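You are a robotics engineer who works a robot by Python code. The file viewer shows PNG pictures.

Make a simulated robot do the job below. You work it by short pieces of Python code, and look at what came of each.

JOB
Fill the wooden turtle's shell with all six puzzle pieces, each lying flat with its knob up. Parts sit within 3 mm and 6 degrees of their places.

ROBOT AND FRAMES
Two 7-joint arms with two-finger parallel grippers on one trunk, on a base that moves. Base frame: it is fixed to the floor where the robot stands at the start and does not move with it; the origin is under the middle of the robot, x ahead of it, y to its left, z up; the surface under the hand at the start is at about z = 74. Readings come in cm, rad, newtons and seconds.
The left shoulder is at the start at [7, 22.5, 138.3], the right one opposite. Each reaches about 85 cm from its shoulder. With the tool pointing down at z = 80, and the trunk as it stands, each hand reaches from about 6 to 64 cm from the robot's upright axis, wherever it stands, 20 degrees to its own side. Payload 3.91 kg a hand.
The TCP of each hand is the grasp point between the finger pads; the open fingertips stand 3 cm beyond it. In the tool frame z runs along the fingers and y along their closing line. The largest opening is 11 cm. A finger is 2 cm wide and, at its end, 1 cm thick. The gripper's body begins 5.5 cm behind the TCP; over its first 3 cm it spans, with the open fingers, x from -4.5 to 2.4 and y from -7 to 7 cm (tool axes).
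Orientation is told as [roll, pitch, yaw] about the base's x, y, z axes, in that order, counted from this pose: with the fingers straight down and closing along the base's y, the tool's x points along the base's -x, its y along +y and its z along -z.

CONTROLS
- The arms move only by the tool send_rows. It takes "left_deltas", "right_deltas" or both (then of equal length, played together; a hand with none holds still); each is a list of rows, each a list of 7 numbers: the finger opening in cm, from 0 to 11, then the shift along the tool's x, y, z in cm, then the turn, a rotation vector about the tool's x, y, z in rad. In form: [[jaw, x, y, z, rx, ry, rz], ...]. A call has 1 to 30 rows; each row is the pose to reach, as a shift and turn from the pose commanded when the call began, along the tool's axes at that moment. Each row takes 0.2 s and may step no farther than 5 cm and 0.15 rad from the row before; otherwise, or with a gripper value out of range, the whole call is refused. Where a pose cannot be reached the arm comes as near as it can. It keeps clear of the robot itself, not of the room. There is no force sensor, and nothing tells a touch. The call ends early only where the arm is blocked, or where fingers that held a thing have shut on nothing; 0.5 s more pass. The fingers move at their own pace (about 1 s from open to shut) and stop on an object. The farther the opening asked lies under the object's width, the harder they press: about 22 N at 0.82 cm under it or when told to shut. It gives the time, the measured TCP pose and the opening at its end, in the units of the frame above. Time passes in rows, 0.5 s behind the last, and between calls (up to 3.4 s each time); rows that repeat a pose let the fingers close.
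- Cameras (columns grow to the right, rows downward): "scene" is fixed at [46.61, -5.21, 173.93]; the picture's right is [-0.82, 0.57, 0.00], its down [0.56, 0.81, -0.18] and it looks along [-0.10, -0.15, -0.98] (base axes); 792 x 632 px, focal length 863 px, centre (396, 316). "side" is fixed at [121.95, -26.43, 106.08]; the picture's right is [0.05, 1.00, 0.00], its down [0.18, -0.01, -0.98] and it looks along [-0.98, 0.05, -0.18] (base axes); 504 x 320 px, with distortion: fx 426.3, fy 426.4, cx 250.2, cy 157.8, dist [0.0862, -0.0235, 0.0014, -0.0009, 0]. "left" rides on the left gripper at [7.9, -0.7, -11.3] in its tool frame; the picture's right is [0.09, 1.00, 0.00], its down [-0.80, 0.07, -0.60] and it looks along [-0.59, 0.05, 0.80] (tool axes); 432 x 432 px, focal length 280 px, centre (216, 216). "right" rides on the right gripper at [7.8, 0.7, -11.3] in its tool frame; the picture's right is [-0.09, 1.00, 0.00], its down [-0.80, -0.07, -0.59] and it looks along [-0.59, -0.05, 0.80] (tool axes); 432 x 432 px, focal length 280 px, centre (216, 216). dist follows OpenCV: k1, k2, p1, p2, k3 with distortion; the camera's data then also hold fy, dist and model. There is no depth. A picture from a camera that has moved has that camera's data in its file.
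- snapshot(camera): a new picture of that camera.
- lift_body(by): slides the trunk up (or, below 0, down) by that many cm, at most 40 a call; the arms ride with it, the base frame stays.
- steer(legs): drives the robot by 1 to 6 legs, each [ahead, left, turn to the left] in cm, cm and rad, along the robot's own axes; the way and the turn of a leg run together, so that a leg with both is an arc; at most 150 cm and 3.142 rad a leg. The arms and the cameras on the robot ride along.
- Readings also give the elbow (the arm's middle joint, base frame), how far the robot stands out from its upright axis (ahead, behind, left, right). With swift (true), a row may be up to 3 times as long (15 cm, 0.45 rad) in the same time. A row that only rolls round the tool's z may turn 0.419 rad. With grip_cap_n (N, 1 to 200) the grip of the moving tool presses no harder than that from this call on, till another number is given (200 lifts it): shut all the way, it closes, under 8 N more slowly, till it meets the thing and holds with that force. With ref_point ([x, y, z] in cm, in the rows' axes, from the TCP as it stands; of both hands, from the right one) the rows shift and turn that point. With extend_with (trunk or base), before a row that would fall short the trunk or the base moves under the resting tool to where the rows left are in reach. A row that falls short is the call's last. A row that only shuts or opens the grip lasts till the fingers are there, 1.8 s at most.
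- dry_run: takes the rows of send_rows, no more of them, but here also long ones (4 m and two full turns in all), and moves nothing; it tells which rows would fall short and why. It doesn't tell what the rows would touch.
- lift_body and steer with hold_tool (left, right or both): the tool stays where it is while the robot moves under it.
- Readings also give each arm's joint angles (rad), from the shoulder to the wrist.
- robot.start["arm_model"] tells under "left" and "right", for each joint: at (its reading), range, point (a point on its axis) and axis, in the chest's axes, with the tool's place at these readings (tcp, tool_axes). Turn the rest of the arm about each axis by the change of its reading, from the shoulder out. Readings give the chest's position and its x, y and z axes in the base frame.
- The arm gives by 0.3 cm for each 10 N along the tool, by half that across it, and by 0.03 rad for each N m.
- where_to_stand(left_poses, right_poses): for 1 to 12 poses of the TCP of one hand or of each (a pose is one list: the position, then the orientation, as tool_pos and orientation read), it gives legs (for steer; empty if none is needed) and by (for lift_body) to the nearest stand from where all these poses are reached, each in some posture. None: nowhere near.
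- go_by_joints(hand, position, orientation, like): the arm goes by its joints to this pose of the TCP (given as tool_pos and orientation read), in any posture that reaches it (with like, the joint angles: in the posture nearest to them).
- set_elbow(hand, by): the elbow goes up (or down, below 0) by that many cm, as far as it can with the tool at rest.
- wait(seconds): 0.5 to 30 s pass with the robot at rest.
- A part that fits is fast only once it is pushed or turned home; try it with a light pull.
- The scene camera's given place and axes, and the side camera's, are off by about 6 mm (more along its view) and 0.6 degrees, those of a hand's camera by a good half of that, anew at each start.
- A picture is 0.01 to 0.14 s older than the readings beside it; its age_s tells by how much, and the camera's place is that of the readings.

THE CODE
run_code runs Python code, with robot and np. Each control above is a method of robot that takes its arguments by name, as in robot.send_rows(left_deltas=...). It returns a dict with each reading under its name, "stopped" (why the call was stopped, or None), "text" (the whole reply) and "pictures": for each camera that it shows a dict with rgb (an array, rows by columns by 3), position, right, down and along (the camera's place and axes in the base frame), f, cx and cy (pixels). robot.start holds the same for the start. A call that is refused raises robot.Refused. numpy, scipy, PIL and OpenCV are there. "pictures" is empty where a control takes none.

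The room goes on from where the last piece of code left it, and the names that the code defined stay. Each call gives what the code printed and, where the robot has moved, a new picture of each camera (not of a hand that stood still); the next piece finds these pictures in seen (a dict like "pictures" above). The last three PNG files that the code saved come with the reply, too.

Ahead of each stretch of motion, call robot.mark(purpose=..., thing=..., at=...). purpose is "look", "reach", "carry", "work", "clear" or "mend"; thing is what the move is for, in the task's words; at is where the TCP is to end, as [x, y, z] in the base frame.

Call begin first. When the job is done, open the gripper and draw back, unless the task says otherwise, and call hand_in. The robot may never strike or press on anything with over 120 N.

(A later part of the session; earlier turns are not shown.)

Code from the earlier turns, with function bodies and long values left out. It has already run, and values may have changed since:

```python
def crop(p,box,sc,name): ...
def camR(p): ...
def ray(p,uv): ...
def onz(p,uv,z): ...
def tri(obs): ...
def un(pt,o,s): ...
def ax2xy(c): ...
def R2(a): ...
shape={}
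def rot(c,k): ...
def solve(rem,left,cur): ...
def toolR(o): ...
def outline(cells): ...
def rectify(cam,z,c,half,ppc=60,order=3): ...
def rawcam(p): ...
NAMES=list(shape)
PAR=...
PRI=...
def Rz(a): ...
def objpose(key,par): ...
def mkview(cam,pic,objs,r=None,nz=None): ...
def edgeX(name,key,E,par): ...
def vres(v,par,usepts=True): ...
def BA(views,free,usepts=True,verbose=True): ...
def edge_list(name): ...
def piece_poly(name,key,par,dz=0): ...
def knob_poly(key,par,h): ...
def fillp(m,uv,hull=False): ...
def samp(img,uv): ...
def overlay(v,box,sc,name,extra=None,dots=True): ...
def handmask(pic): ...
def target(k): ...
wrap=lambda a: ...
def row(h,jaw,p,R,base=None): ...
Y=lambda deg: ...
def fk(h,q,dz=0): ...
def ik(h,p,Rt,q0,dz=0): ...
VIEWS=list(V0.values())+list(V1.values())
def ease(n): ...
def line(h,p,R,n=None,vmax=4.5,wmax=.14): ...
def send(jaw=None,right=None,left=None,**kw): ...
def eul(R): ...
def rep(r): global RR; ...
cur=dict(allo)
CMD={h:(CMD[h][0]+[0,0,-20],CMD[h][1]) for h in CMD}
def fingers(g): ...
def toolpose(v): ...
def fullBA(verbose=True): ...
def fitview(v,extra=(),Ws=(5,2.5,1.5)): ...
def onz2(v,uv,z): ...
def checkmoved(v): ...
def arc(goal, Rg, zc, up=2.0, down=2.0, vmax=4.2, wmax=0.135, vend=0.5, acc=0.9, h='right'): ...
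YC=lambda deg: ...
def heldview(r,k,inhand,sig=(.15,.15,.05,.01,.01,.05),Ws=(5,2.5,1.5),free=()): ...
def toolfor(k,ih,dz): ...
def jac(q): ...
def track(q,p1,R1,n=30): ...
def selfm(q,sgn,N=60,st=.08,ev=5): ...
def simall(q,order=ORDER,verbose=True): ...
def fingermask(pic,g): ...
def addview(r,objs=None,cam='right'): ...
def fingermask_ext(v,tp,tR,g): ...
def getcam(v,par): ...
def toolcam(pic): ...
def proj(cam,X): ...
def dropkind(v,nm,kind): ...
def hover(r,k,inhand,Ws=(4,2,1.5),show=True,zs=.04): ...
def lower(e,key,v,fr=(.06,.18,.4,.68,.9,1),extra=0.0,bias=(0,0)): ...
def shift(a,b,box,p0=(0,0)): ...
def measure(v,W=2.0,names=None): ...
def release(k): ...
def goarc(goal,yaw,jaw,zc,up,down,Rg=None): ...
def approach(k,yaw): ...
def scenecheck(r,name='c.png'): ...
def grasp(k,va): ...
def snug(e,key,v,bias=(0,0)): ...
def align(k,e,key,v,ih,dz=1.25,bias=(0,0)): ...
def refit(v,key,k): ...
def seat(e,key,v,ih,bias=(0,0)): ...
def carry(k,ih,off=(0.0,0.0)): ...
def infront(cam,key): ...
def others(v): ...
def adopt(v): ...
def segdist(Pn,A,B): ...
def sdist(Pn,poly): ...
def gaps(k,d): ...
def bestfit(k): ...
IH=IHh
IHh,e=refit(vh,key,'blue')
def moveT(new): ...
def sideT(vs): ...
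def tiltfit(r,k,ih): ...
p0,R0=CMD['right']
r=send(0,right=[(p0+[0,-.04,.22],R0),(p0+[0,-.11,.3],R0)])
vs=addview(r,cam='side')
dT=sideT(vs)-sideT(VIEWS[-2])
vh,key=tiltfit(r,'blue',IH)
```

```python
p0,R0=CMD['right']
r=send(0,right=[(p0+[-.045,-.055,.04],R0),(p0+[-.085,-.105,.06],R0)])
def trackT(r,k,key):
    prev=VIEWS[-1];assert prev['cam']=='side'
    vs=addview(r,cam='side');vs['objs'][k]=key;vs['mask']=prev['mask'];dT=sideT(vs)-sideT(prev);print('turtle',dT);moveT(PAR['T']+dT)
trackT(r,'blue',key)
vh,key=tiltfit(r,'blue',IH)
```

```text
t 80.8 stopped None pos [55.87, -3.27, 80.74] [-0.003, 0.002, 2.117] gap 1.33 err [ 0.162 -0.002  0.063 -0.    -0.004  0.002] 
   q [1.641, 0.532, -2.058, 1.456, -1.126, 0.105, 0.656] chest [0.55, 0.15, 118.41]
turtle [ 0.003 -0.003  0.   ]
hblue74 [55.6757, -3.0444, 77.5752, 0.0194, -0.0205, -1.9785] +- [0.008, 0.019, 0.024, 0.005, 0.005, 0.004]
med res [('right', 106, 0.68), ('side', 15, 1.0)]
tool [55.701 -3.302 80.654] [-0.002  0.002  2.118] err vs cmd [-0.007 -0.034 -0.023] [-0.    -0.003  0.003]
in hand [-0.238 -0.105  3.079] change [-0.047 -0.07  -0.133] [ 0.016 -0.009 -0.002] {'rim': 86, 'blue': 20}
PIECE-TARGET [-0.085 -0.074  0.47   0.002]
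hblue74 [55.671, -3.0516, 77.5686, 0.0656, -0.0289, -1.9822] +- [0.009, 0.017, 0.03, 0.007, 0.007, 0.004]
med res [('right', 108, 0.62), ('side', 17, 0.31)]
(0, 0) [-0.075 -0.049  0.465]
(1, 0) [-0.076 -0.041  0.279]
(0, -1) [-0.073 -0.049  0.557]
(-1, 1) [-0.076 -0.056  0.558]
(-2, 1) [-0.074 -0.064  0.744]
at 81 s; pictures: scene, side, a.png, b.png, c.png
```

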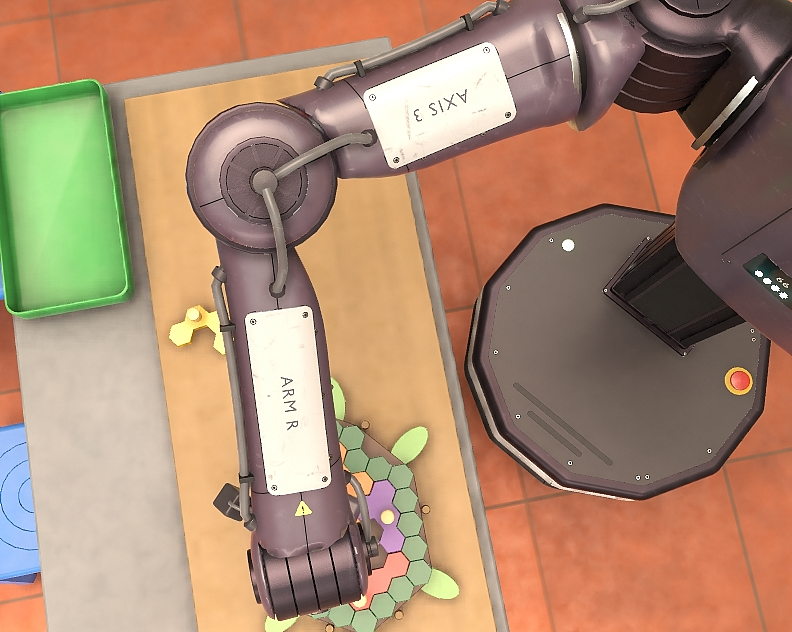

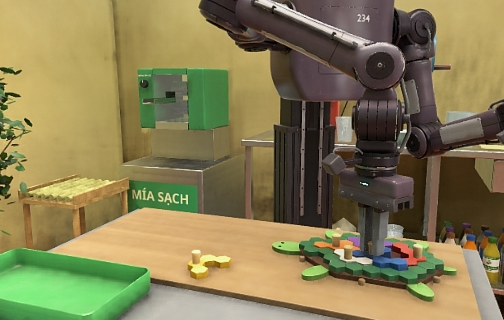

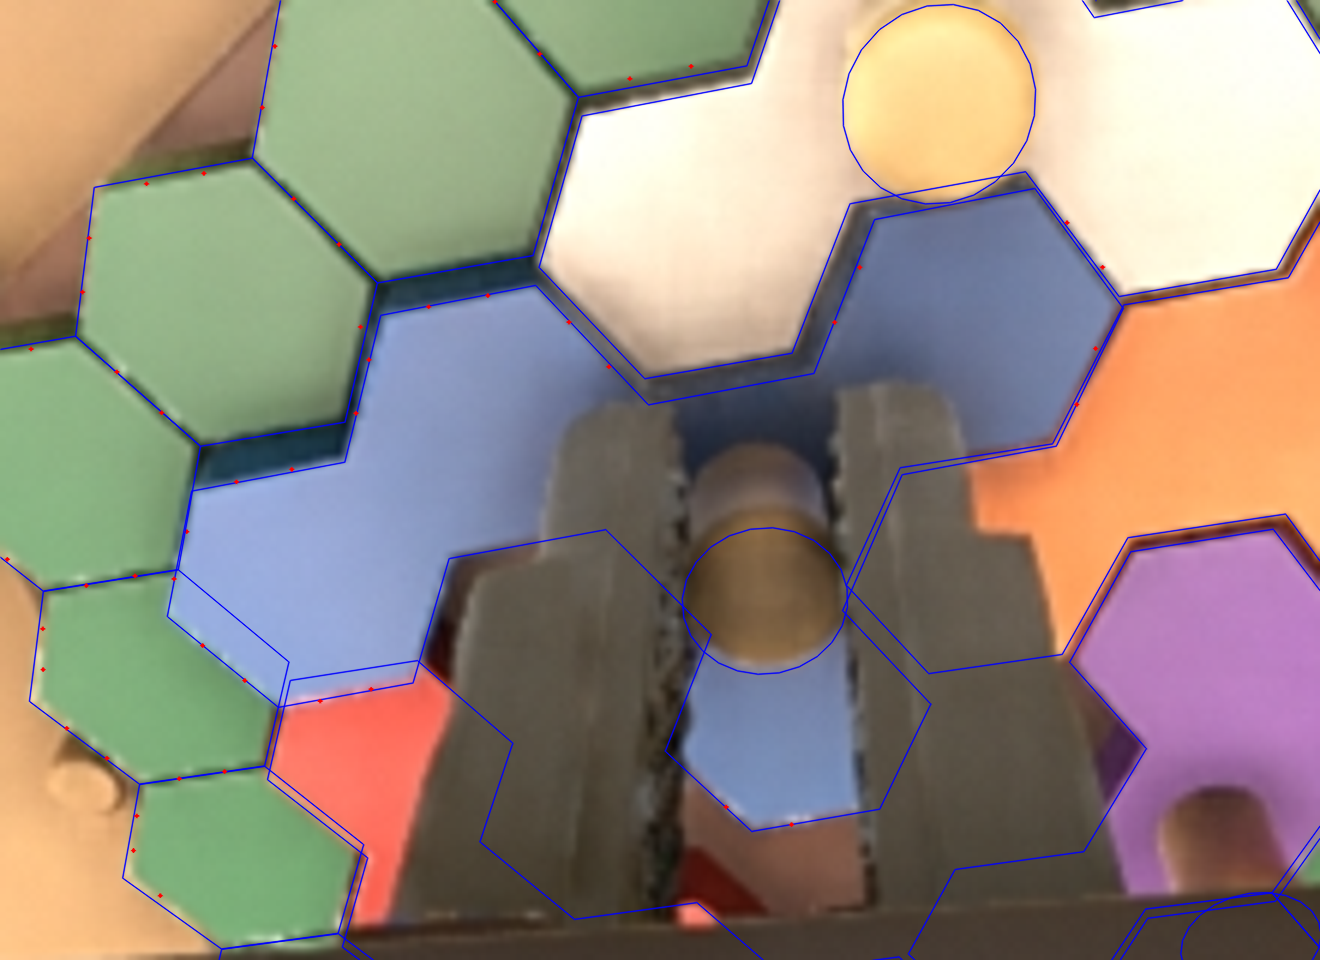

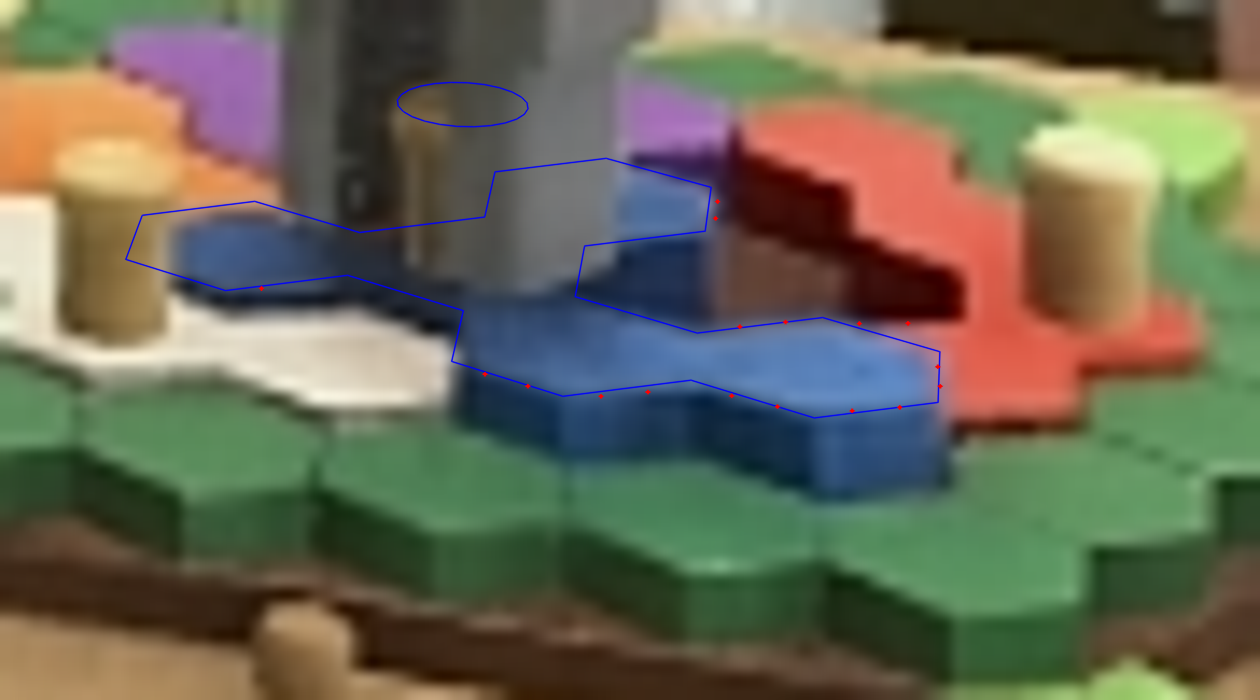

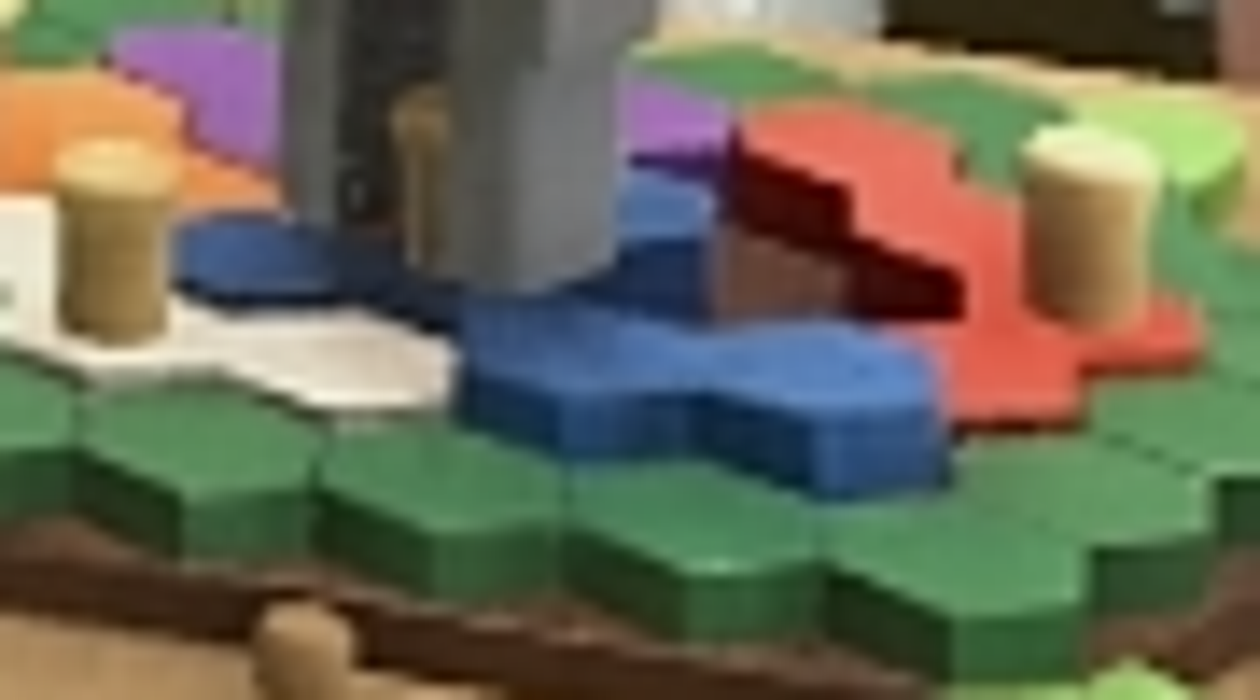

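```python
p0,R0=CMD['right']
robot.mark(purpose='carry',thing='blue puzzle piece',at=(p0+[.115,.15,-.47]).tolist())
r=send(0,right=[(p0+d,R0) for d in([0,0,-.09],[.005,0,-.18],[.04,.04,-.28],[.08,.1,-.38],[.115,.15,-.47])])
trackT(r,'blue',key)
vh,key=tiltfit(r,'blue',(IH[0]-[0,0,.07],IH[1]));others(vh)
```

```text
t 82.0 stopped None pos [55.91, -3.11, 80.44] [0.002, 0.002, 2.12] gap 1.33 err [ 0.087  0.008  0.233 -0.003  0.001  0.005] 
   q [1.63, 0.522, -2.059, 1.436, -1.121, 0.106, 0.651] chest [0.51, 0.15, 118.42]
turtle [-0.001  0.    -0.   ]
hblue77 [55.6703, -3.0518, 77.0818, 0.008, -0.0103, -1.9914] +- [0.008, 0.015, 0.022, 0.005, 0.005, 0.003]
med res [('right', 107, 0.71), ('side', 17, 0.32)]
tool [55.753 -3.157 80.215] [-0.     0.002  2.118] err vs cmd [-0.07  -0.039  0.008] [-0.001 -0.001  0.003]
in hand [-0.139  0.016  3.133] change [ 0.052  0.051 -0.009] [ 0.004 -0.005  0.011] {'rim': 82, 'blue': 25}
PIECE-TARGET [-0.089 -0.082 -0.023 -0.011]
hblue77 [55.6616, -3.0447, 77.0566, 0.0228, -0.0091, -1.9945] +- [0.01, 0.018, 0.033, 0.007, 0.007, 0.004]
med res [('right', 107, 0.68), ('side', 18, 0.39)]
(0, 0) [-0.093 -0.063 -0.048]
(1, 0) [-0.126 -0.048 -0.112]
(0, -1) [-0.065 -0.042 -0.014]
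(-1, 1) [-0.09  -0.099 -0.019]
(-2, 1) [-0.057 -0.115  0.045]
   white 26 [-0.038 -0.028  0.003]
   purple 14 [-0.029  0.003  0.004]
   red 6 [-0.028  0.032  0.005]
   orange 28 [-0.042 -0.035  0.001]
at 82 s; pictures: scene, right, side, a.png, b.png, c.png
```

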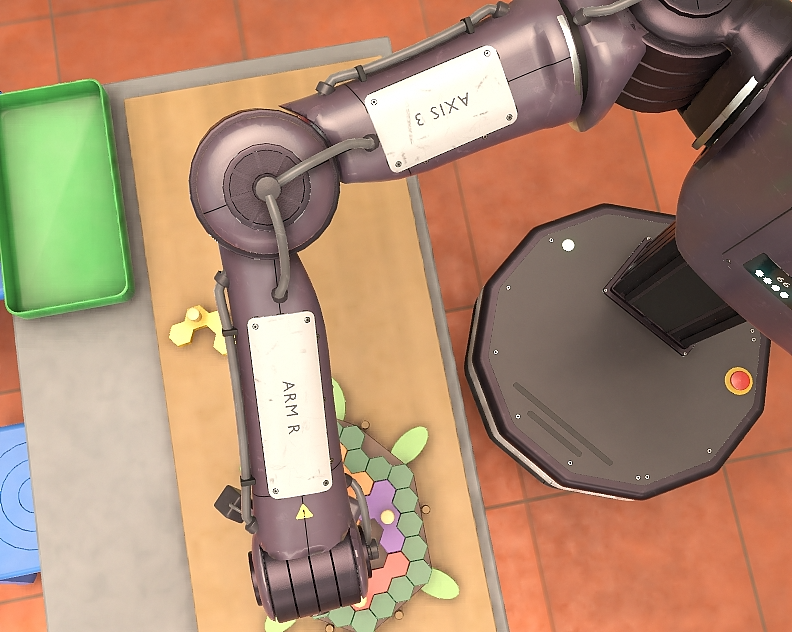

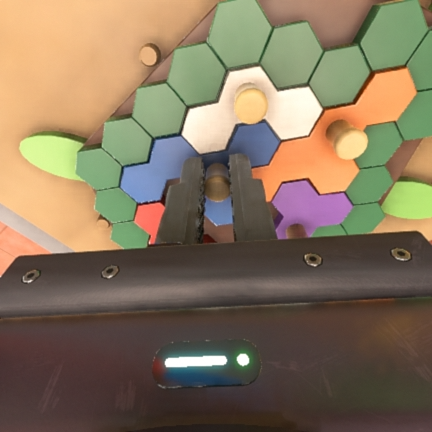

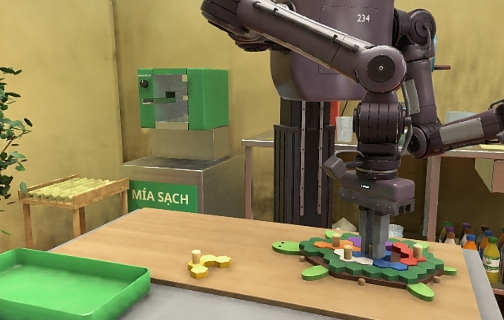

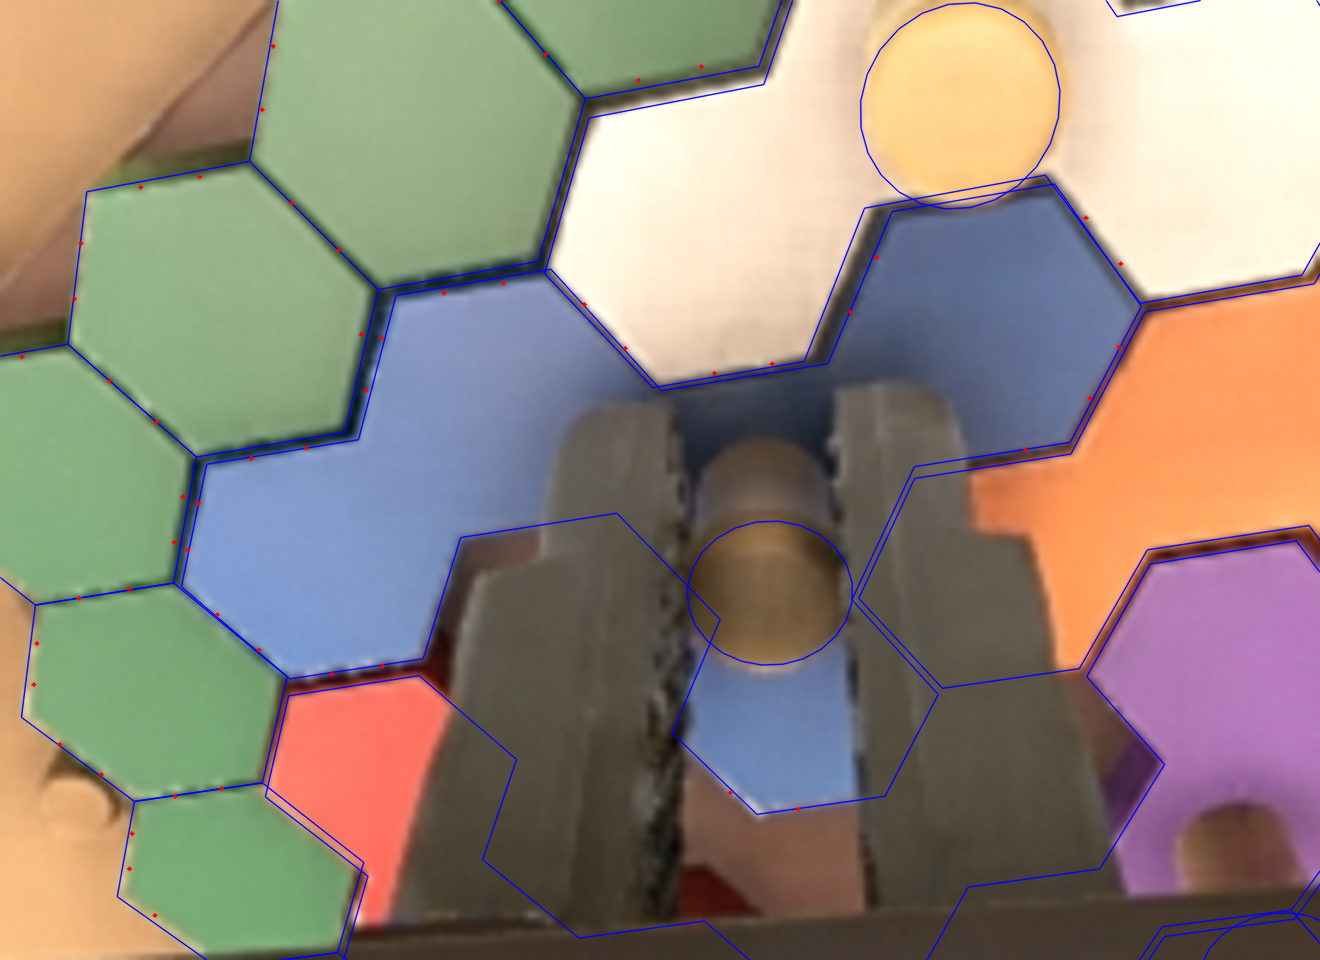

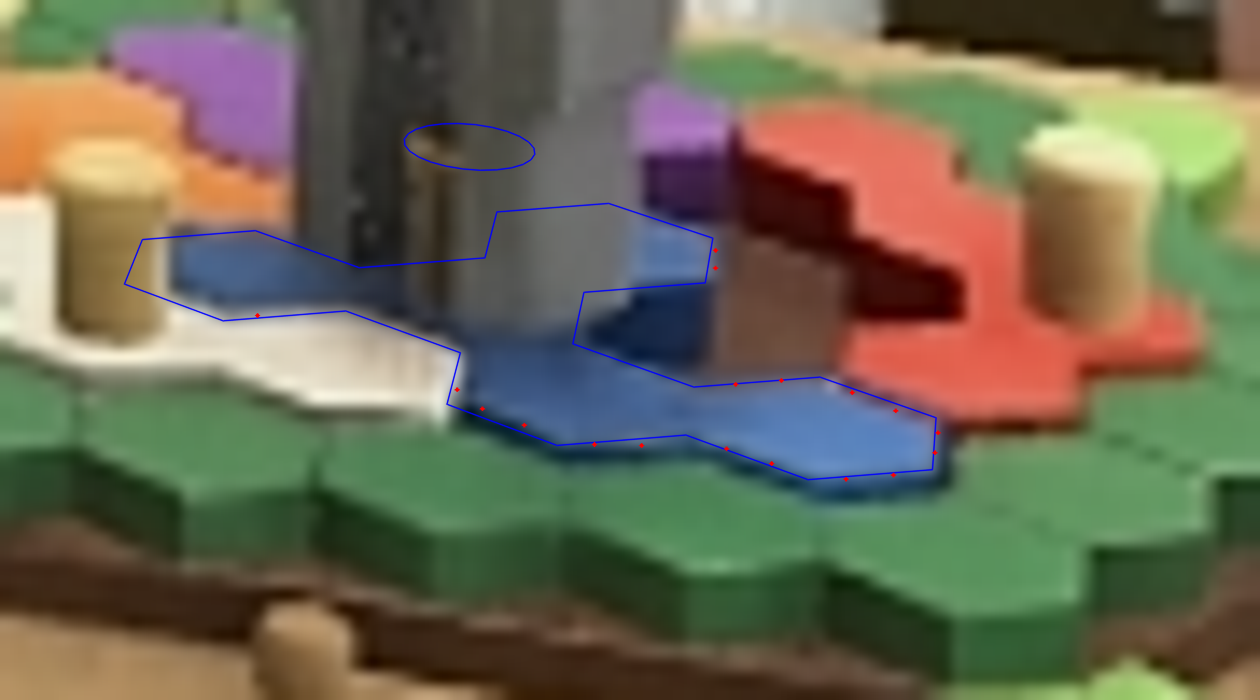

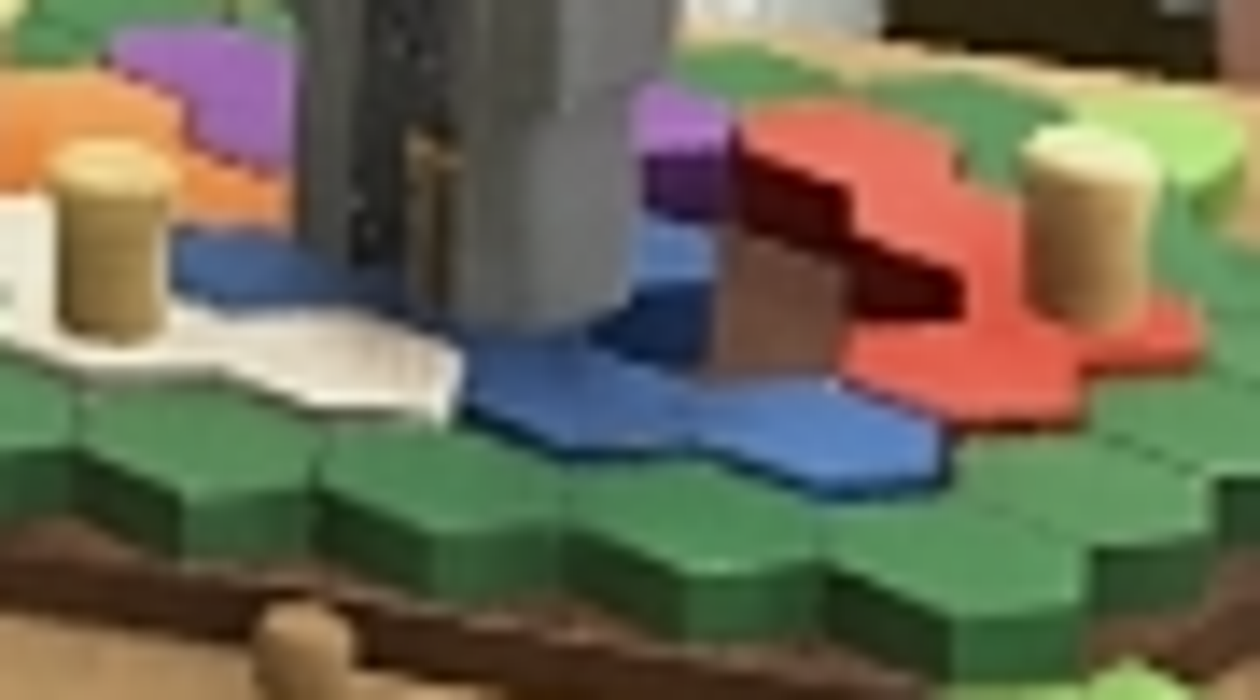

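```python
def dropbright(v,k):
    E=v['edges'][k];a=samp(v['img'],E['m']-E['ni']*1.2).mean(-1);b=samp(v['img'],E['m']+E['ni']*1.2).mean(-1)
    keep=(b-a<15)&(E['kind']!=2);v['edges'][k]={x:y[keep] for x,y in E.items()}
vv=dict(vh,objs=dict(vh['objs'],blue='blue_in'),edges={})
PAR['blue_in']=np.r_[PAR[key][:2],PAR[key][5]+2*np.pi]
for W in(2,1.5):
    measure(vv,W,['blue']);dropbright(vv,'blue');BA([vv],['blue_in'],usepts=False)
eb=PAR['blue_in']-target('blue');print(eb)
cur['blue']='blue_in'
for d in([0,0,0],[.04,0,0],[.06,0,0]):
    PAR['blue_in']=target('blue')+eb+d;print(d);bestfit('yellow')
cur['blue']='blue'
```

```text
blue_in [55.6841, -3.0121, 4.2932] +- [0.008, 0.012, 0.003]
med res [('right', 19, 0.93)]
blue_in [55.6888, -2.9963, 4.2922] +- [0.007, 0.01, 0.003]
med res [('right', 22, 0.68)]
[-0.071 -0.026 -0.01 ]
[0, 0, 0]
best [-0.02   0.025 -0.007] {'rim': 1.594, 'white': 1.673, 'purple': 0.106, 'red': 0.106, 'orange': 0.189, 'blue': 0.106} nominal {'rim': 1.645, 'white': 1.675, 'purple': 0.103, 'red': 0.102, 'orange': 0.141, 'blue': 0.068}
[0.04, 0, 0]
best [-0.017  0.02   0.002] {'rim': 1.615, 'white': 1.706, 'purple': 0.116, 'red': 0.116, 'orange': 0.16, 'blue': 0.116} nominal {'rim': 1.645, 'white': 1.675, 'purple': 0.103, 'red': 0.102, 'orange': 0.141, 'blue': 0.108}
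[0.06, 0, 0]
best [-0.008  0.008  0.007] {'rim': 1.614, 'white': 1.711, 'purple': 0.111, 'red': 0.111, 'orange': 0.132, 'blue': 0.111} nominal {'rim': 1.645, 'white': 1.675, 'purple': 0.103, 'red': 0.102, 'orange': 0.141, 'blue': 0.107}
at 82 s; pictures: none, as the robot has not moved
```

```python
v=release('blue')
if abs(PAR['blue_in']-target('blue'))[:2].max()<.15:
    r,va=approach('yellow',185)
    vsc=scenecheck(r);adopt(vsc);by=bestfit('yellow')
```

```text
t 82.7 stopped None pos [55.93, -3.15, 80.17] [0.004, 0.0, 2.12] gap 3.24 err [ 0.107 -0.032 -0.037 -0.002  0.003  0.005] 
   q [1.628, 0.52, -2.059, 1.433, -1.121, 0.106, 0.649] chest [0.54, 0.15, 118.41]
released: off target [-0.084 -0.045 -0.015]
15 every row is in reach
t 86.3 stopped None pos [54.5, -32.3, 82.63] [0.0, 0.002, -3.051] gap 3.24 err [-0.079 -0.109 -0.053  0.    -0.002  0.003] 
   q [1.81, 1.264, -2.19, 1.588, -1.175, 0.063, -1.079] chest [0.39, -0.05, 118.54]
n90 [-0.127, -0.0673, 0.0142, -0.0004, 0.0006, -0.0001] +- [0.017, 0.013, 0.034, 0.002, 0.002, 0.002]
med res [('right', 40, 0.63)]
tool [ 54.446 -32.327  82.478] [ 0.001  0.001 -3.049] err vs cmd [-0.133 -0.136 -0.205] [-0.001 -0.001  0.005]
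knob in tool [ 0.136 -0.131  6.295] {'yellow': 40}
scene: turtle moved [-0.006  0.015  0.001]
   white [-0.035 -0.022  0.004]
   purple [-0.021  0.014  0.001]
   red [-0.028  0.018  0.002]
   orange [-0.049 -0.021  0.001]
   blue [-0.084 -0.042 -0.014]
best [-0.044  0.016  0.   ] {'rim': 1.598, 'white': 1.748, 'purple': 0.101, 'red': 0.103, 'orange': 0.142, 'blue': 0.1} nominal {'rim': 1.645, 'white': 1.725, 'purple': 0.116, 'red': 0.102, 'orange': 0.104, 'blue': 0.059}
at 86 s; pictures: scene, right, side, b.png, a.png, c.png
```

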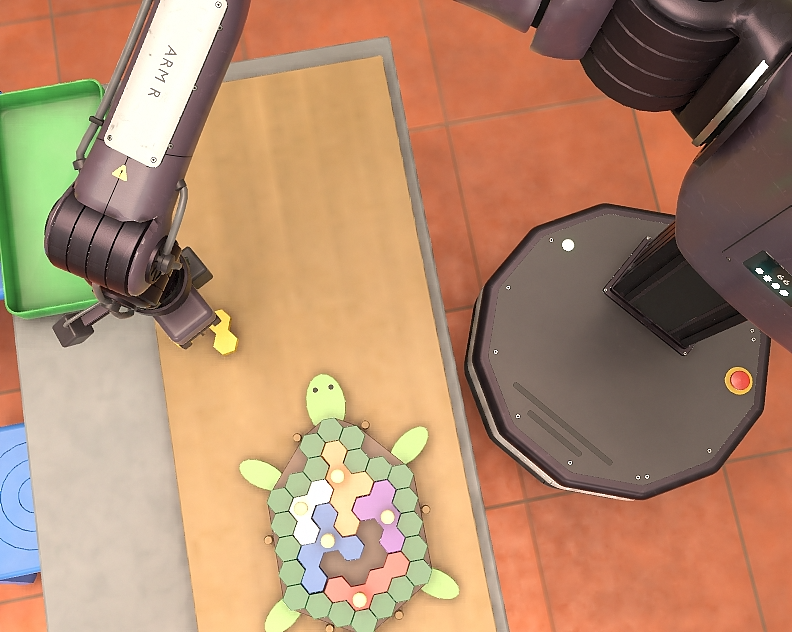

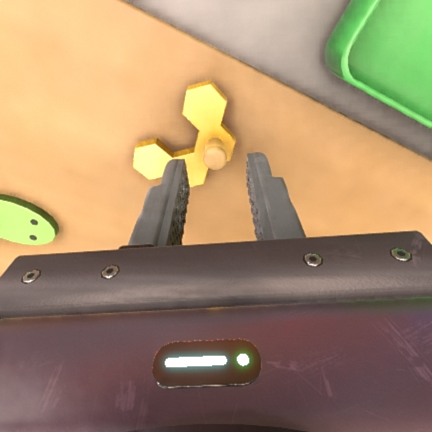

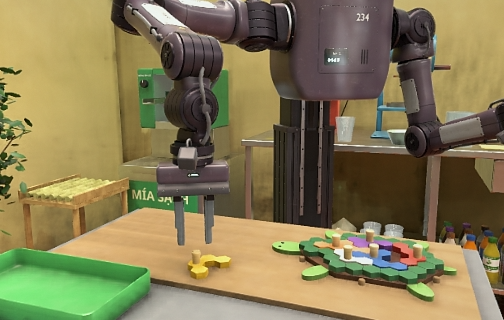

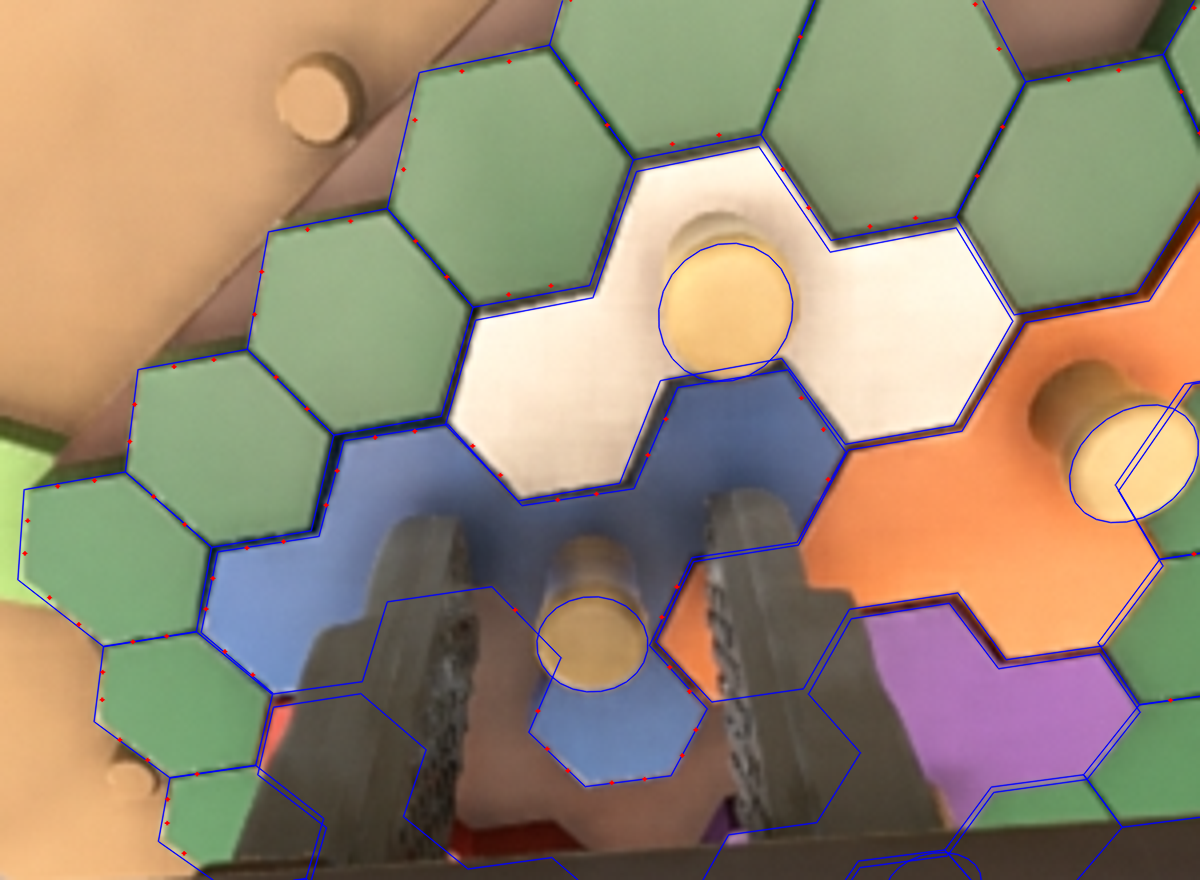

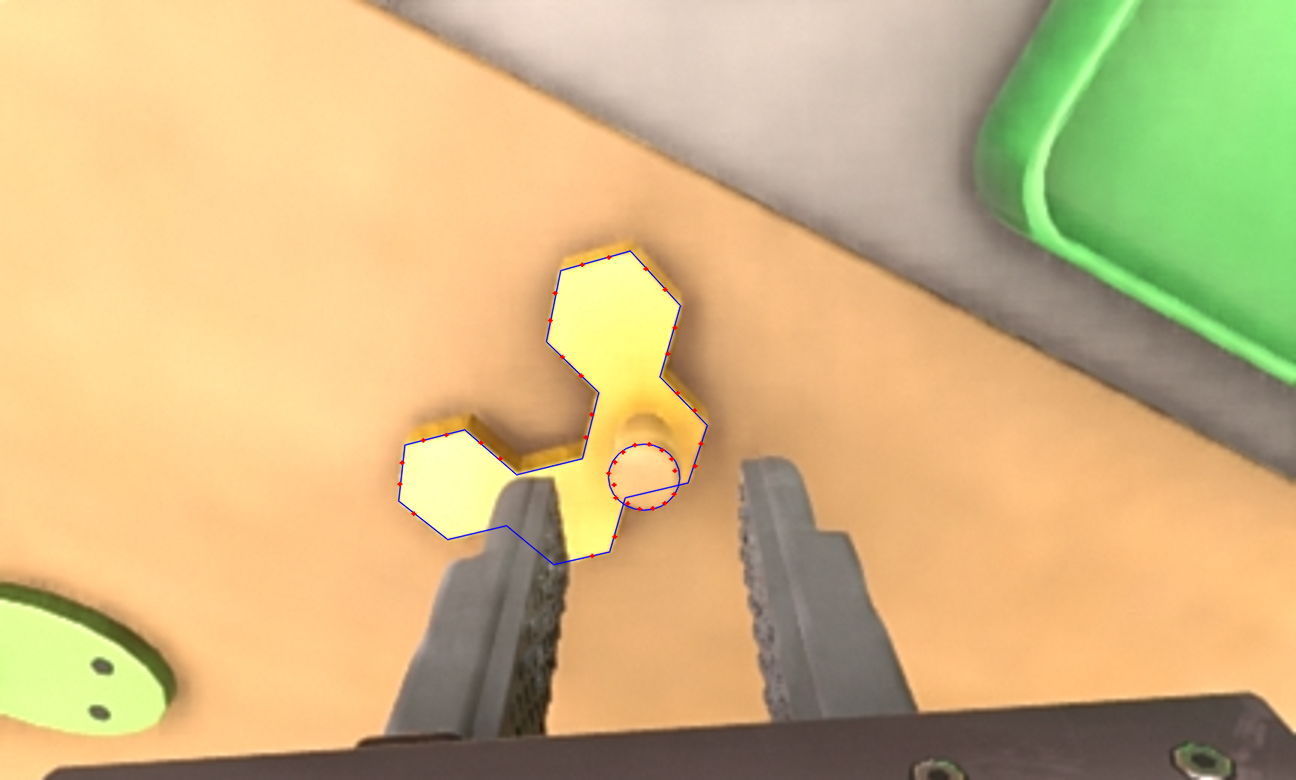

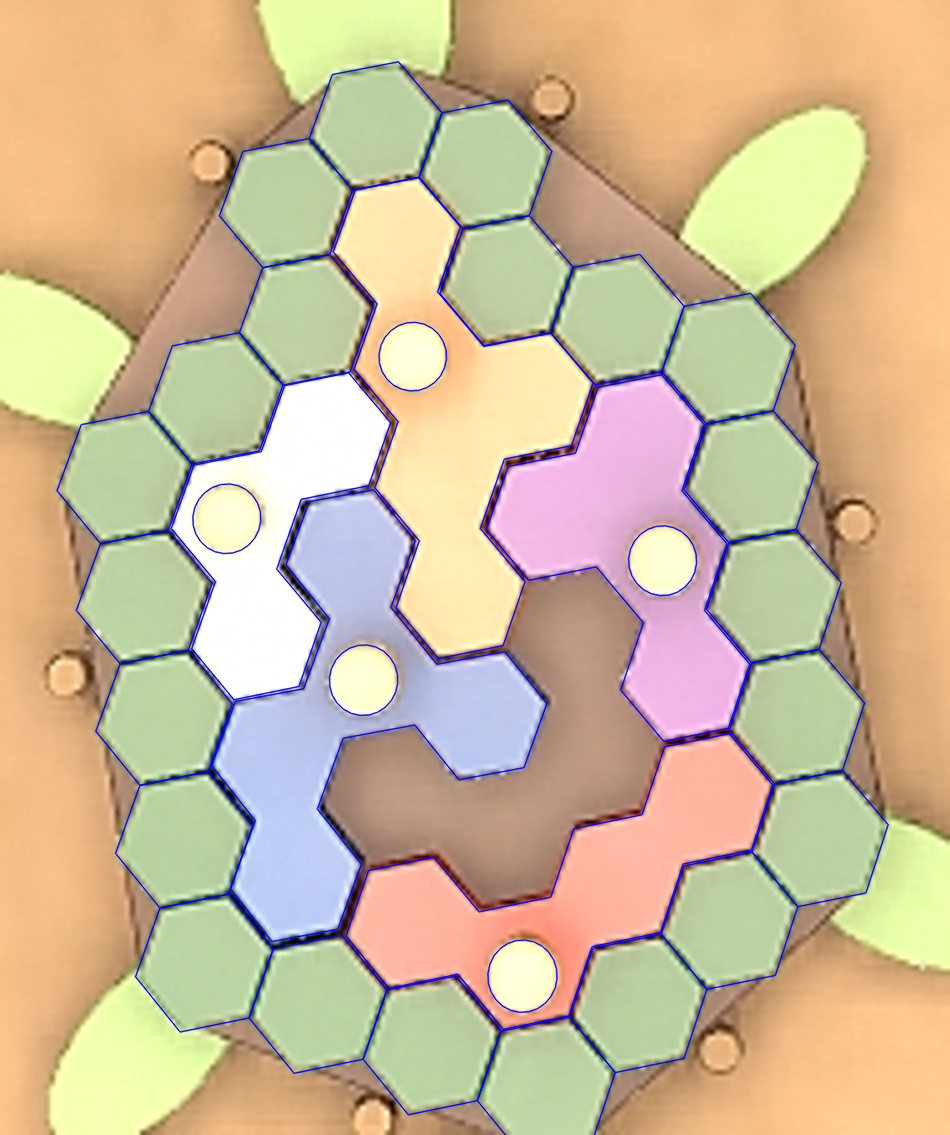

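```python
def carry(k,ih,off=(0.0,0.0)):
    gp,Rg=toolfor(k,ih,0);robot.mark(purpose='carry',thing=k+' puzzle piece',at=gp.tolist())
    yaw=np.degrees(eul(Rg)[2]);Rg=Y(yaw)
    g=np.r_[target(k)[:2]+off,PAR['zq'][0]+1.4]-Rg@ih[0];print(g,yaw)
    path=arc(g+[0,0,.3],Rg,86.5,up=3.0,down=2.2,vend=.3)+[(g+[0,0,.1],Rg),(g,Rg)]
    dr=robot.dry_run(right_deltas=[row('right',0,p,R) for p,R in path])['text'];print(len(path),dr)
    assert dr.startswith('every')
    return send(0,right=path)
r,IH=grasp('yellow',va)
assert 1.1<r['right_finger_gap']<1.6
r=carry('yellow',IH,np.array([.0,.06])+by[:2])
vh,key,IHh,e=hover(r,'yellow',IH)
IHh,e=refit(vh,key,'yellow');print(gaps('yellow',e[[0,1,3]]));others(vh)
```

```text
t 87.9 stopped None pos [54.74, -32.09, 79.68] [-0.002, 0.0, -3.053] gap 3.24 err [ 0.029 -0.035  0.047  0.002  0.     0.001] 
   q [1.689, 1.234, -2.14, 1.541, -1.112, 0.052, -1.08] chest [0.42, -0.08, 118.5]
n91 [-0.1262, -0.2136, -0.0801, -0.001, -0.0001, 0.0001] +- [0.014, 0.008, 0.026, 0.002, 0.002, 0.002]
med res [('right', 38, 0.49)]
tool [ 54.632 -32.122  79.565] [-0.001 -0.002 -3.053] err vs cmd [-0.08  -0.068 -0.068] [0.001 0.002 0.002]
knob in tool [-0.053  0.068  3.382] {'yellow': 38}
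t 88.7 stopped None pos [54.7, -32.07, 79.65] [-0.004, -0.001, -3.052] gap 1.33 err [-0.011 -0.015  0.017  0.004  0.001  0.002] 
   q [1.689, 1.234, -2.138, 1.543, -1.112, 0.052, -1.08] chest [0.41, -0.08, 118.5]
in hand [-0.014 -0.018  3.365] turned [ 0.004 -0.001  0.001]
[52.591  1.29  81.87 ] 56.89788098505632
26 every row is in reach
t 94.7 stopped None pos [52.44, 1.2, 81.81] [-0.002, -0.001, 0.992] gap 1.33 err [-0.151 -0.09  -0.06  -0.    -0.002 -0.001] 
   q [1.616, 0.461, -1.976, 1.508, -1.187, 0.058, 1.899] chest [0.53, 0.06, 118.48]
hyellow83 [52.5877, 1.2678, 78.416, -0.0026, -0.0094, -1.9796] +- [0.012, 0.01, 0.024, 0.005, 0.004, 0.003]
med res [('right', 78, 0.53), ('side', 18, 0.23)]
tool [52.555  1.263 81.762] [-0.004 -0.002  0.994] err vs cmd [-0.036 -0.027 -0.108] [-0.    -0.004  0.001]
in hand [-0.014 -0.013  3.346] change [-0.     0.005 -0.019] [ 0.003 -0.001  0.001] {'rim': 59, 'yellow': 19}
PIECE-TARGET [-0.07   0.051  1.311  0.   ]
hyellow83 [52.5886, 1.271, 78.4111, -0.0034, -0.0077, -1.9783] +- [0.012, 0.01, 0.024, 0.006, 0.004, 0.003]
bright [0.1687] +- [0.1]
bside [0.0557] +- [0.108]
med res [('right', 19, 0.43), ('side', 18, 0.19)]
REFIT in hand [-0.018 -0.012  3.351] PIECE-TARGET [-0.069  0.055  1.306  0.002]
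{'rim': np.float64(1.5617257093179895), 'white': np.float64(1.7958245157829098), 'purple': np.float64(0.06739012449965648), 'red': np.float64(0.05760149832488837), 'orange': np.float64(0.18580728137171557), 'blue': np.float64(0.11245068595312632)}
   white 23 [-0.064 -0.019  0.002]
   purple 25 [-0.044 -0.008  0.002]
   red 8 [-0.024  0.053  0.008]
   orange 19 [-0.067 -0.034  0.002]
   blue 30 [-0.106 -0.028 -0.01 ]
at 95 s; pictures: scene, right, side, a.png, b.png
```

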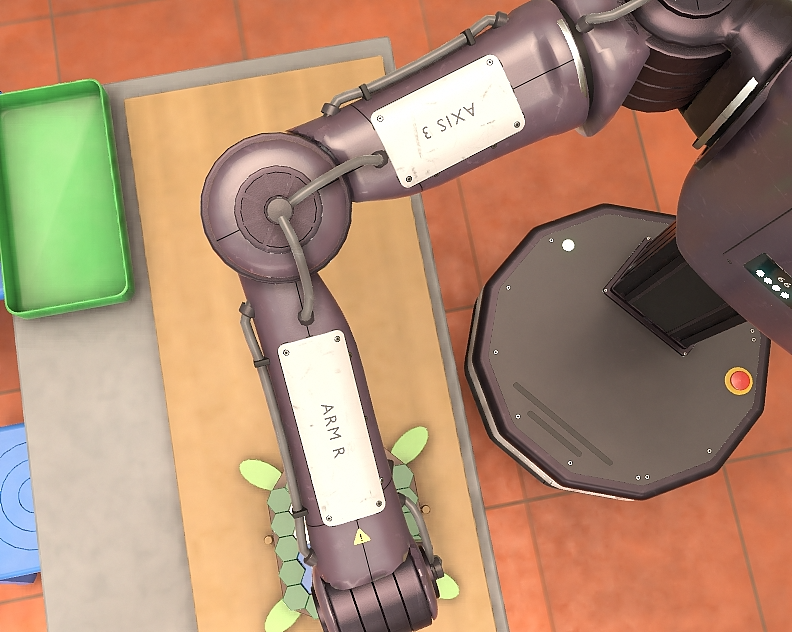

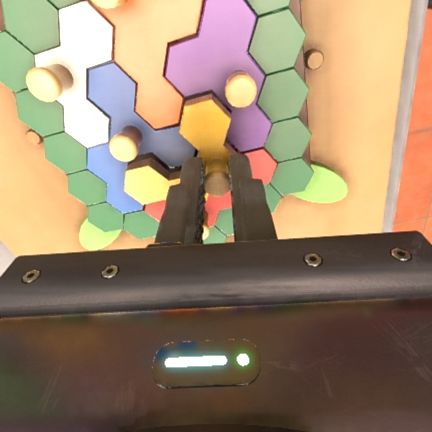

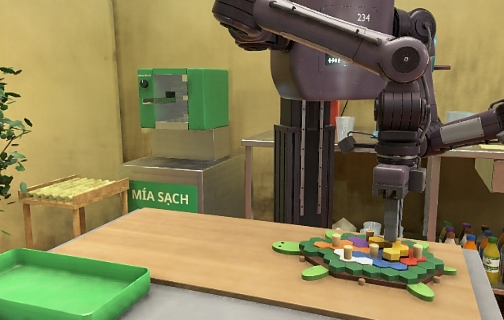

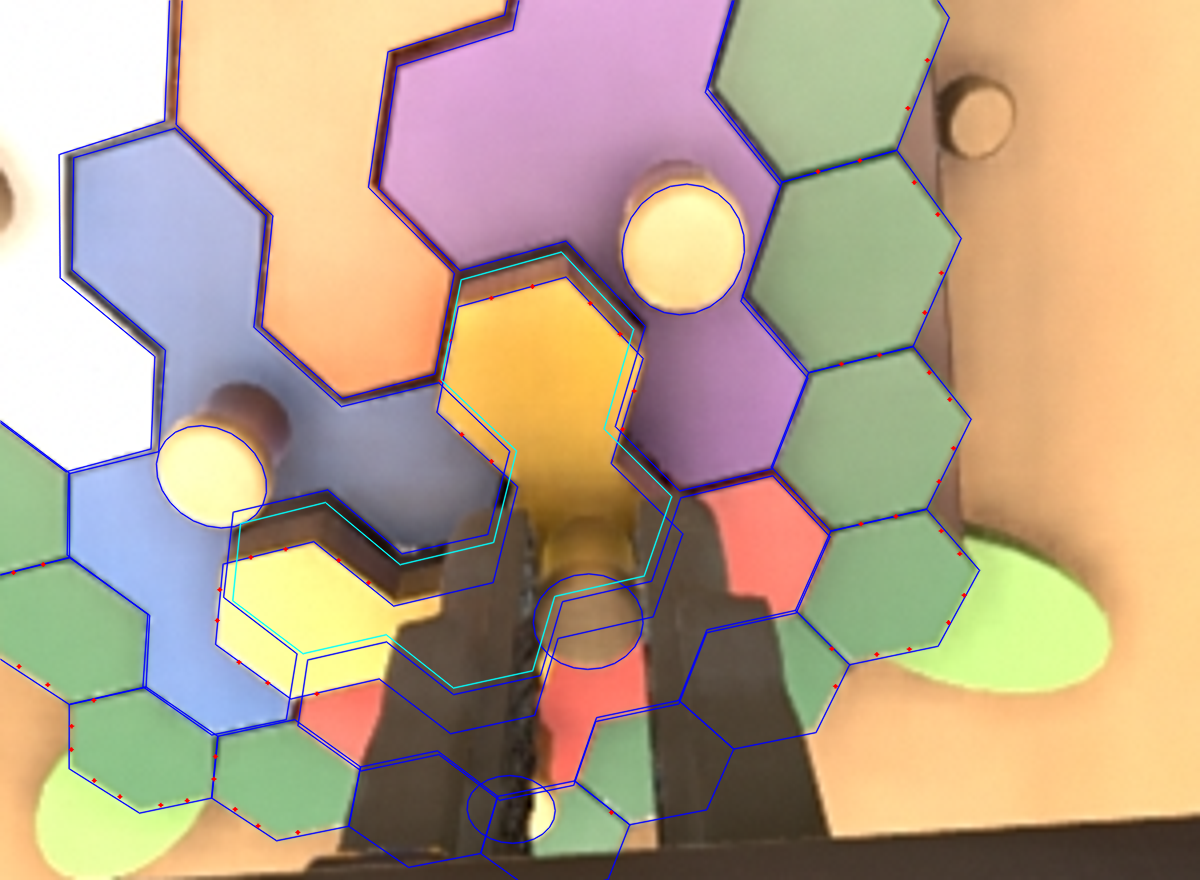

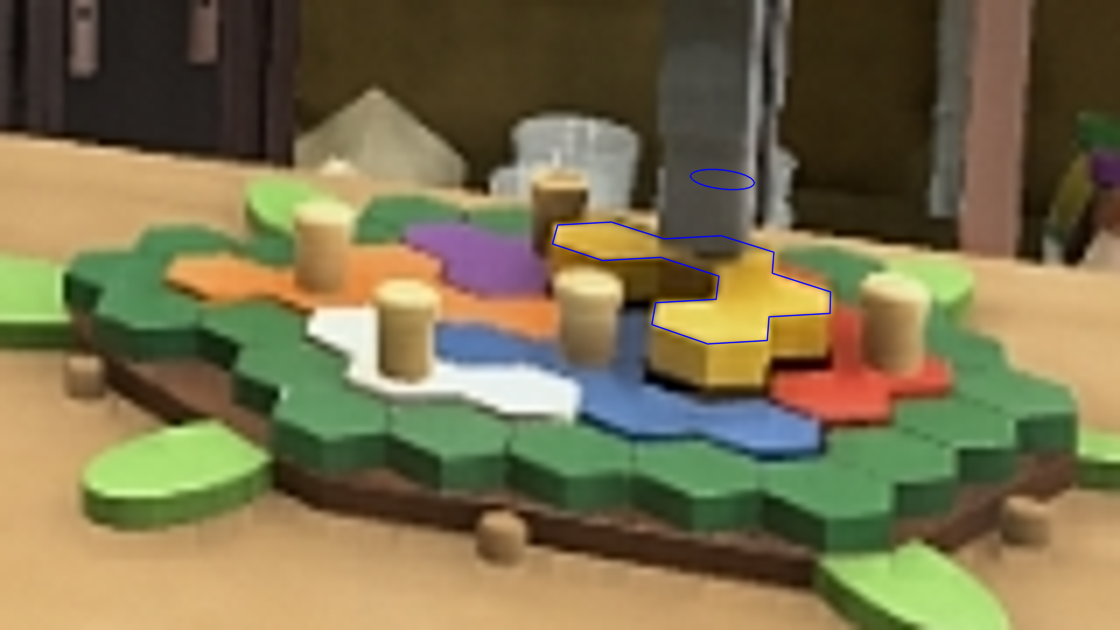

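```python
IH=IHh;AIM=np.array([-.06,.015])
e2=e.copy();e2[2]=CMD['right'][0][2]-(PAR['zq'][0]+.65+IH[0][2])
r=lower(e2,key,vh,fr=(.08,.22,.42,.68,1),bias=AIM)
vh,key=tiltfit(r,'yellow',IH)
x=target('yellow');e=np.r_[PAR[key][:2]-x[:2],PAR[key][2]-PAR['zq'][0],wrap(PAR[key][5]-x[2])];print(e,PAR[key][3:5])
if np.linalg.norm(PAR[key][3:5])<.025 and e[2]<.78:
    e2=e.copy();e2[:2]=(e[:2]-AIM)*.5;e2[3]=0;e2[2]=CMD['right'][0][2]-(PAR['zq'][0]-.03+IH[0][2])
    r=lower(e2,key,vh,fr=(.3,.65,.9,1))
    vh,key=tiltfit(r,'yellow',IH)
```

```text
t 96.0 stopped None pos [52.64, 1.3, 81.11] [0.001, -0.001, 0.995] gap 1.33 err [0.041 0.05  0.004 0.001 0.    0.003] 
   q [1.602, 0.457, -1.979, 1.497, -1.176, 0.051, 1.892] chest [0.53, 0.06, 118.48]
hyellow85 [52.6326, 1.203, 77.7638, -0.0046, -0.0061, -1.9772] +- [0.012, 0.009, 0.023, 0.005, 0.004, 0.003]
med res [('right', 76, 0.45), ('side', 18, 0.15)]
tool [52.614  1.201 81.103] [-0.002 -0.001  0.995] err vs cmd [ 0.015 -0.049 -0.002] [-0.    -0.002  0.003]
in hand [-0.007 -0.008  3.34 ] change [ 0.011  0.004 -0.011] [ 0.001  0.001 -0.   ] {'rim': 57, 'yellow': 19}
PIECE-TARGET [-0.025 -0.013  0.659  0.003]
hyellow85 [52.6272, 1.199, 77.7672, -0.0105, -0.0042, -1.9767] +- [0.015, 0.012, 0.039, 0.014, 0.007, 0.003]
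med res [('right', 76, 0.48), ('side', 18, 0.11)]
(0, 0) [-0.028 -0.023  0.662]
(1, 0) [-0.02  -0.026  0.683]
(-1, 1) [-0.029 -0.014  0.67 ]
(-1, 2) [-0.022 -0.009  0.698]
[-0.03  -0.017  0.662  0.003] [-0.01  -0.004]
t 96.9 stopped None pos [52.63, 1.32, 80.52] [-0.001, -0.001, 0.992] gap 1.33 err [ 0.046  0.054  0.094  0.    -0.001  0.   ] 
   q [1.588, 0.45, -1.983, 1.485, -1.166, 0.044, 1.888] chest [0.52, 0.05, 118.49]
hyellow87 [52.5938, 1.2703, 77.1007, -0.0061, -0.0064, -1.9786] +- [0.013, 0.009, 0.024, 0.006, 0.004, 0.003]
med res [('right', 70, 0.41), ('side', 17, 0.25)]
tool [52.565  1.274 80.443] [-0.004 -0.002  0.994] err vs cmd [-0.02   0.008  0.017] [-0.001 -0.004  0.002]
in hand [-0.007 -0.014  3.342] change [ 0.01  -0.002 -0.009] [0.    0.002 0.   ] {'rim': 53, 'yellow': 17}
PIECE-TARGET [-0.063  0.054 -0.004  0.001]
hyellow87 [52.5789, 1.2626, 77.1077, -0.0196, -0.0018, -1.9764] +- [0.017, 0.012, 0.044, 0.015, 0.008, 0.003]
med res [('right', 71, 0.42), ('side', 16, 0.28)]
(0, 0) [-0.077  0.036  0.003]
(1, 0) [-0.069  0.033  0.048]
(-1, 1) [-0.078  0.045  0.001]
(-1, 2) [-0.071  0.051  0.045]
at 97 s; pictures: scene, right, side, a.png, b.png, c.png
```

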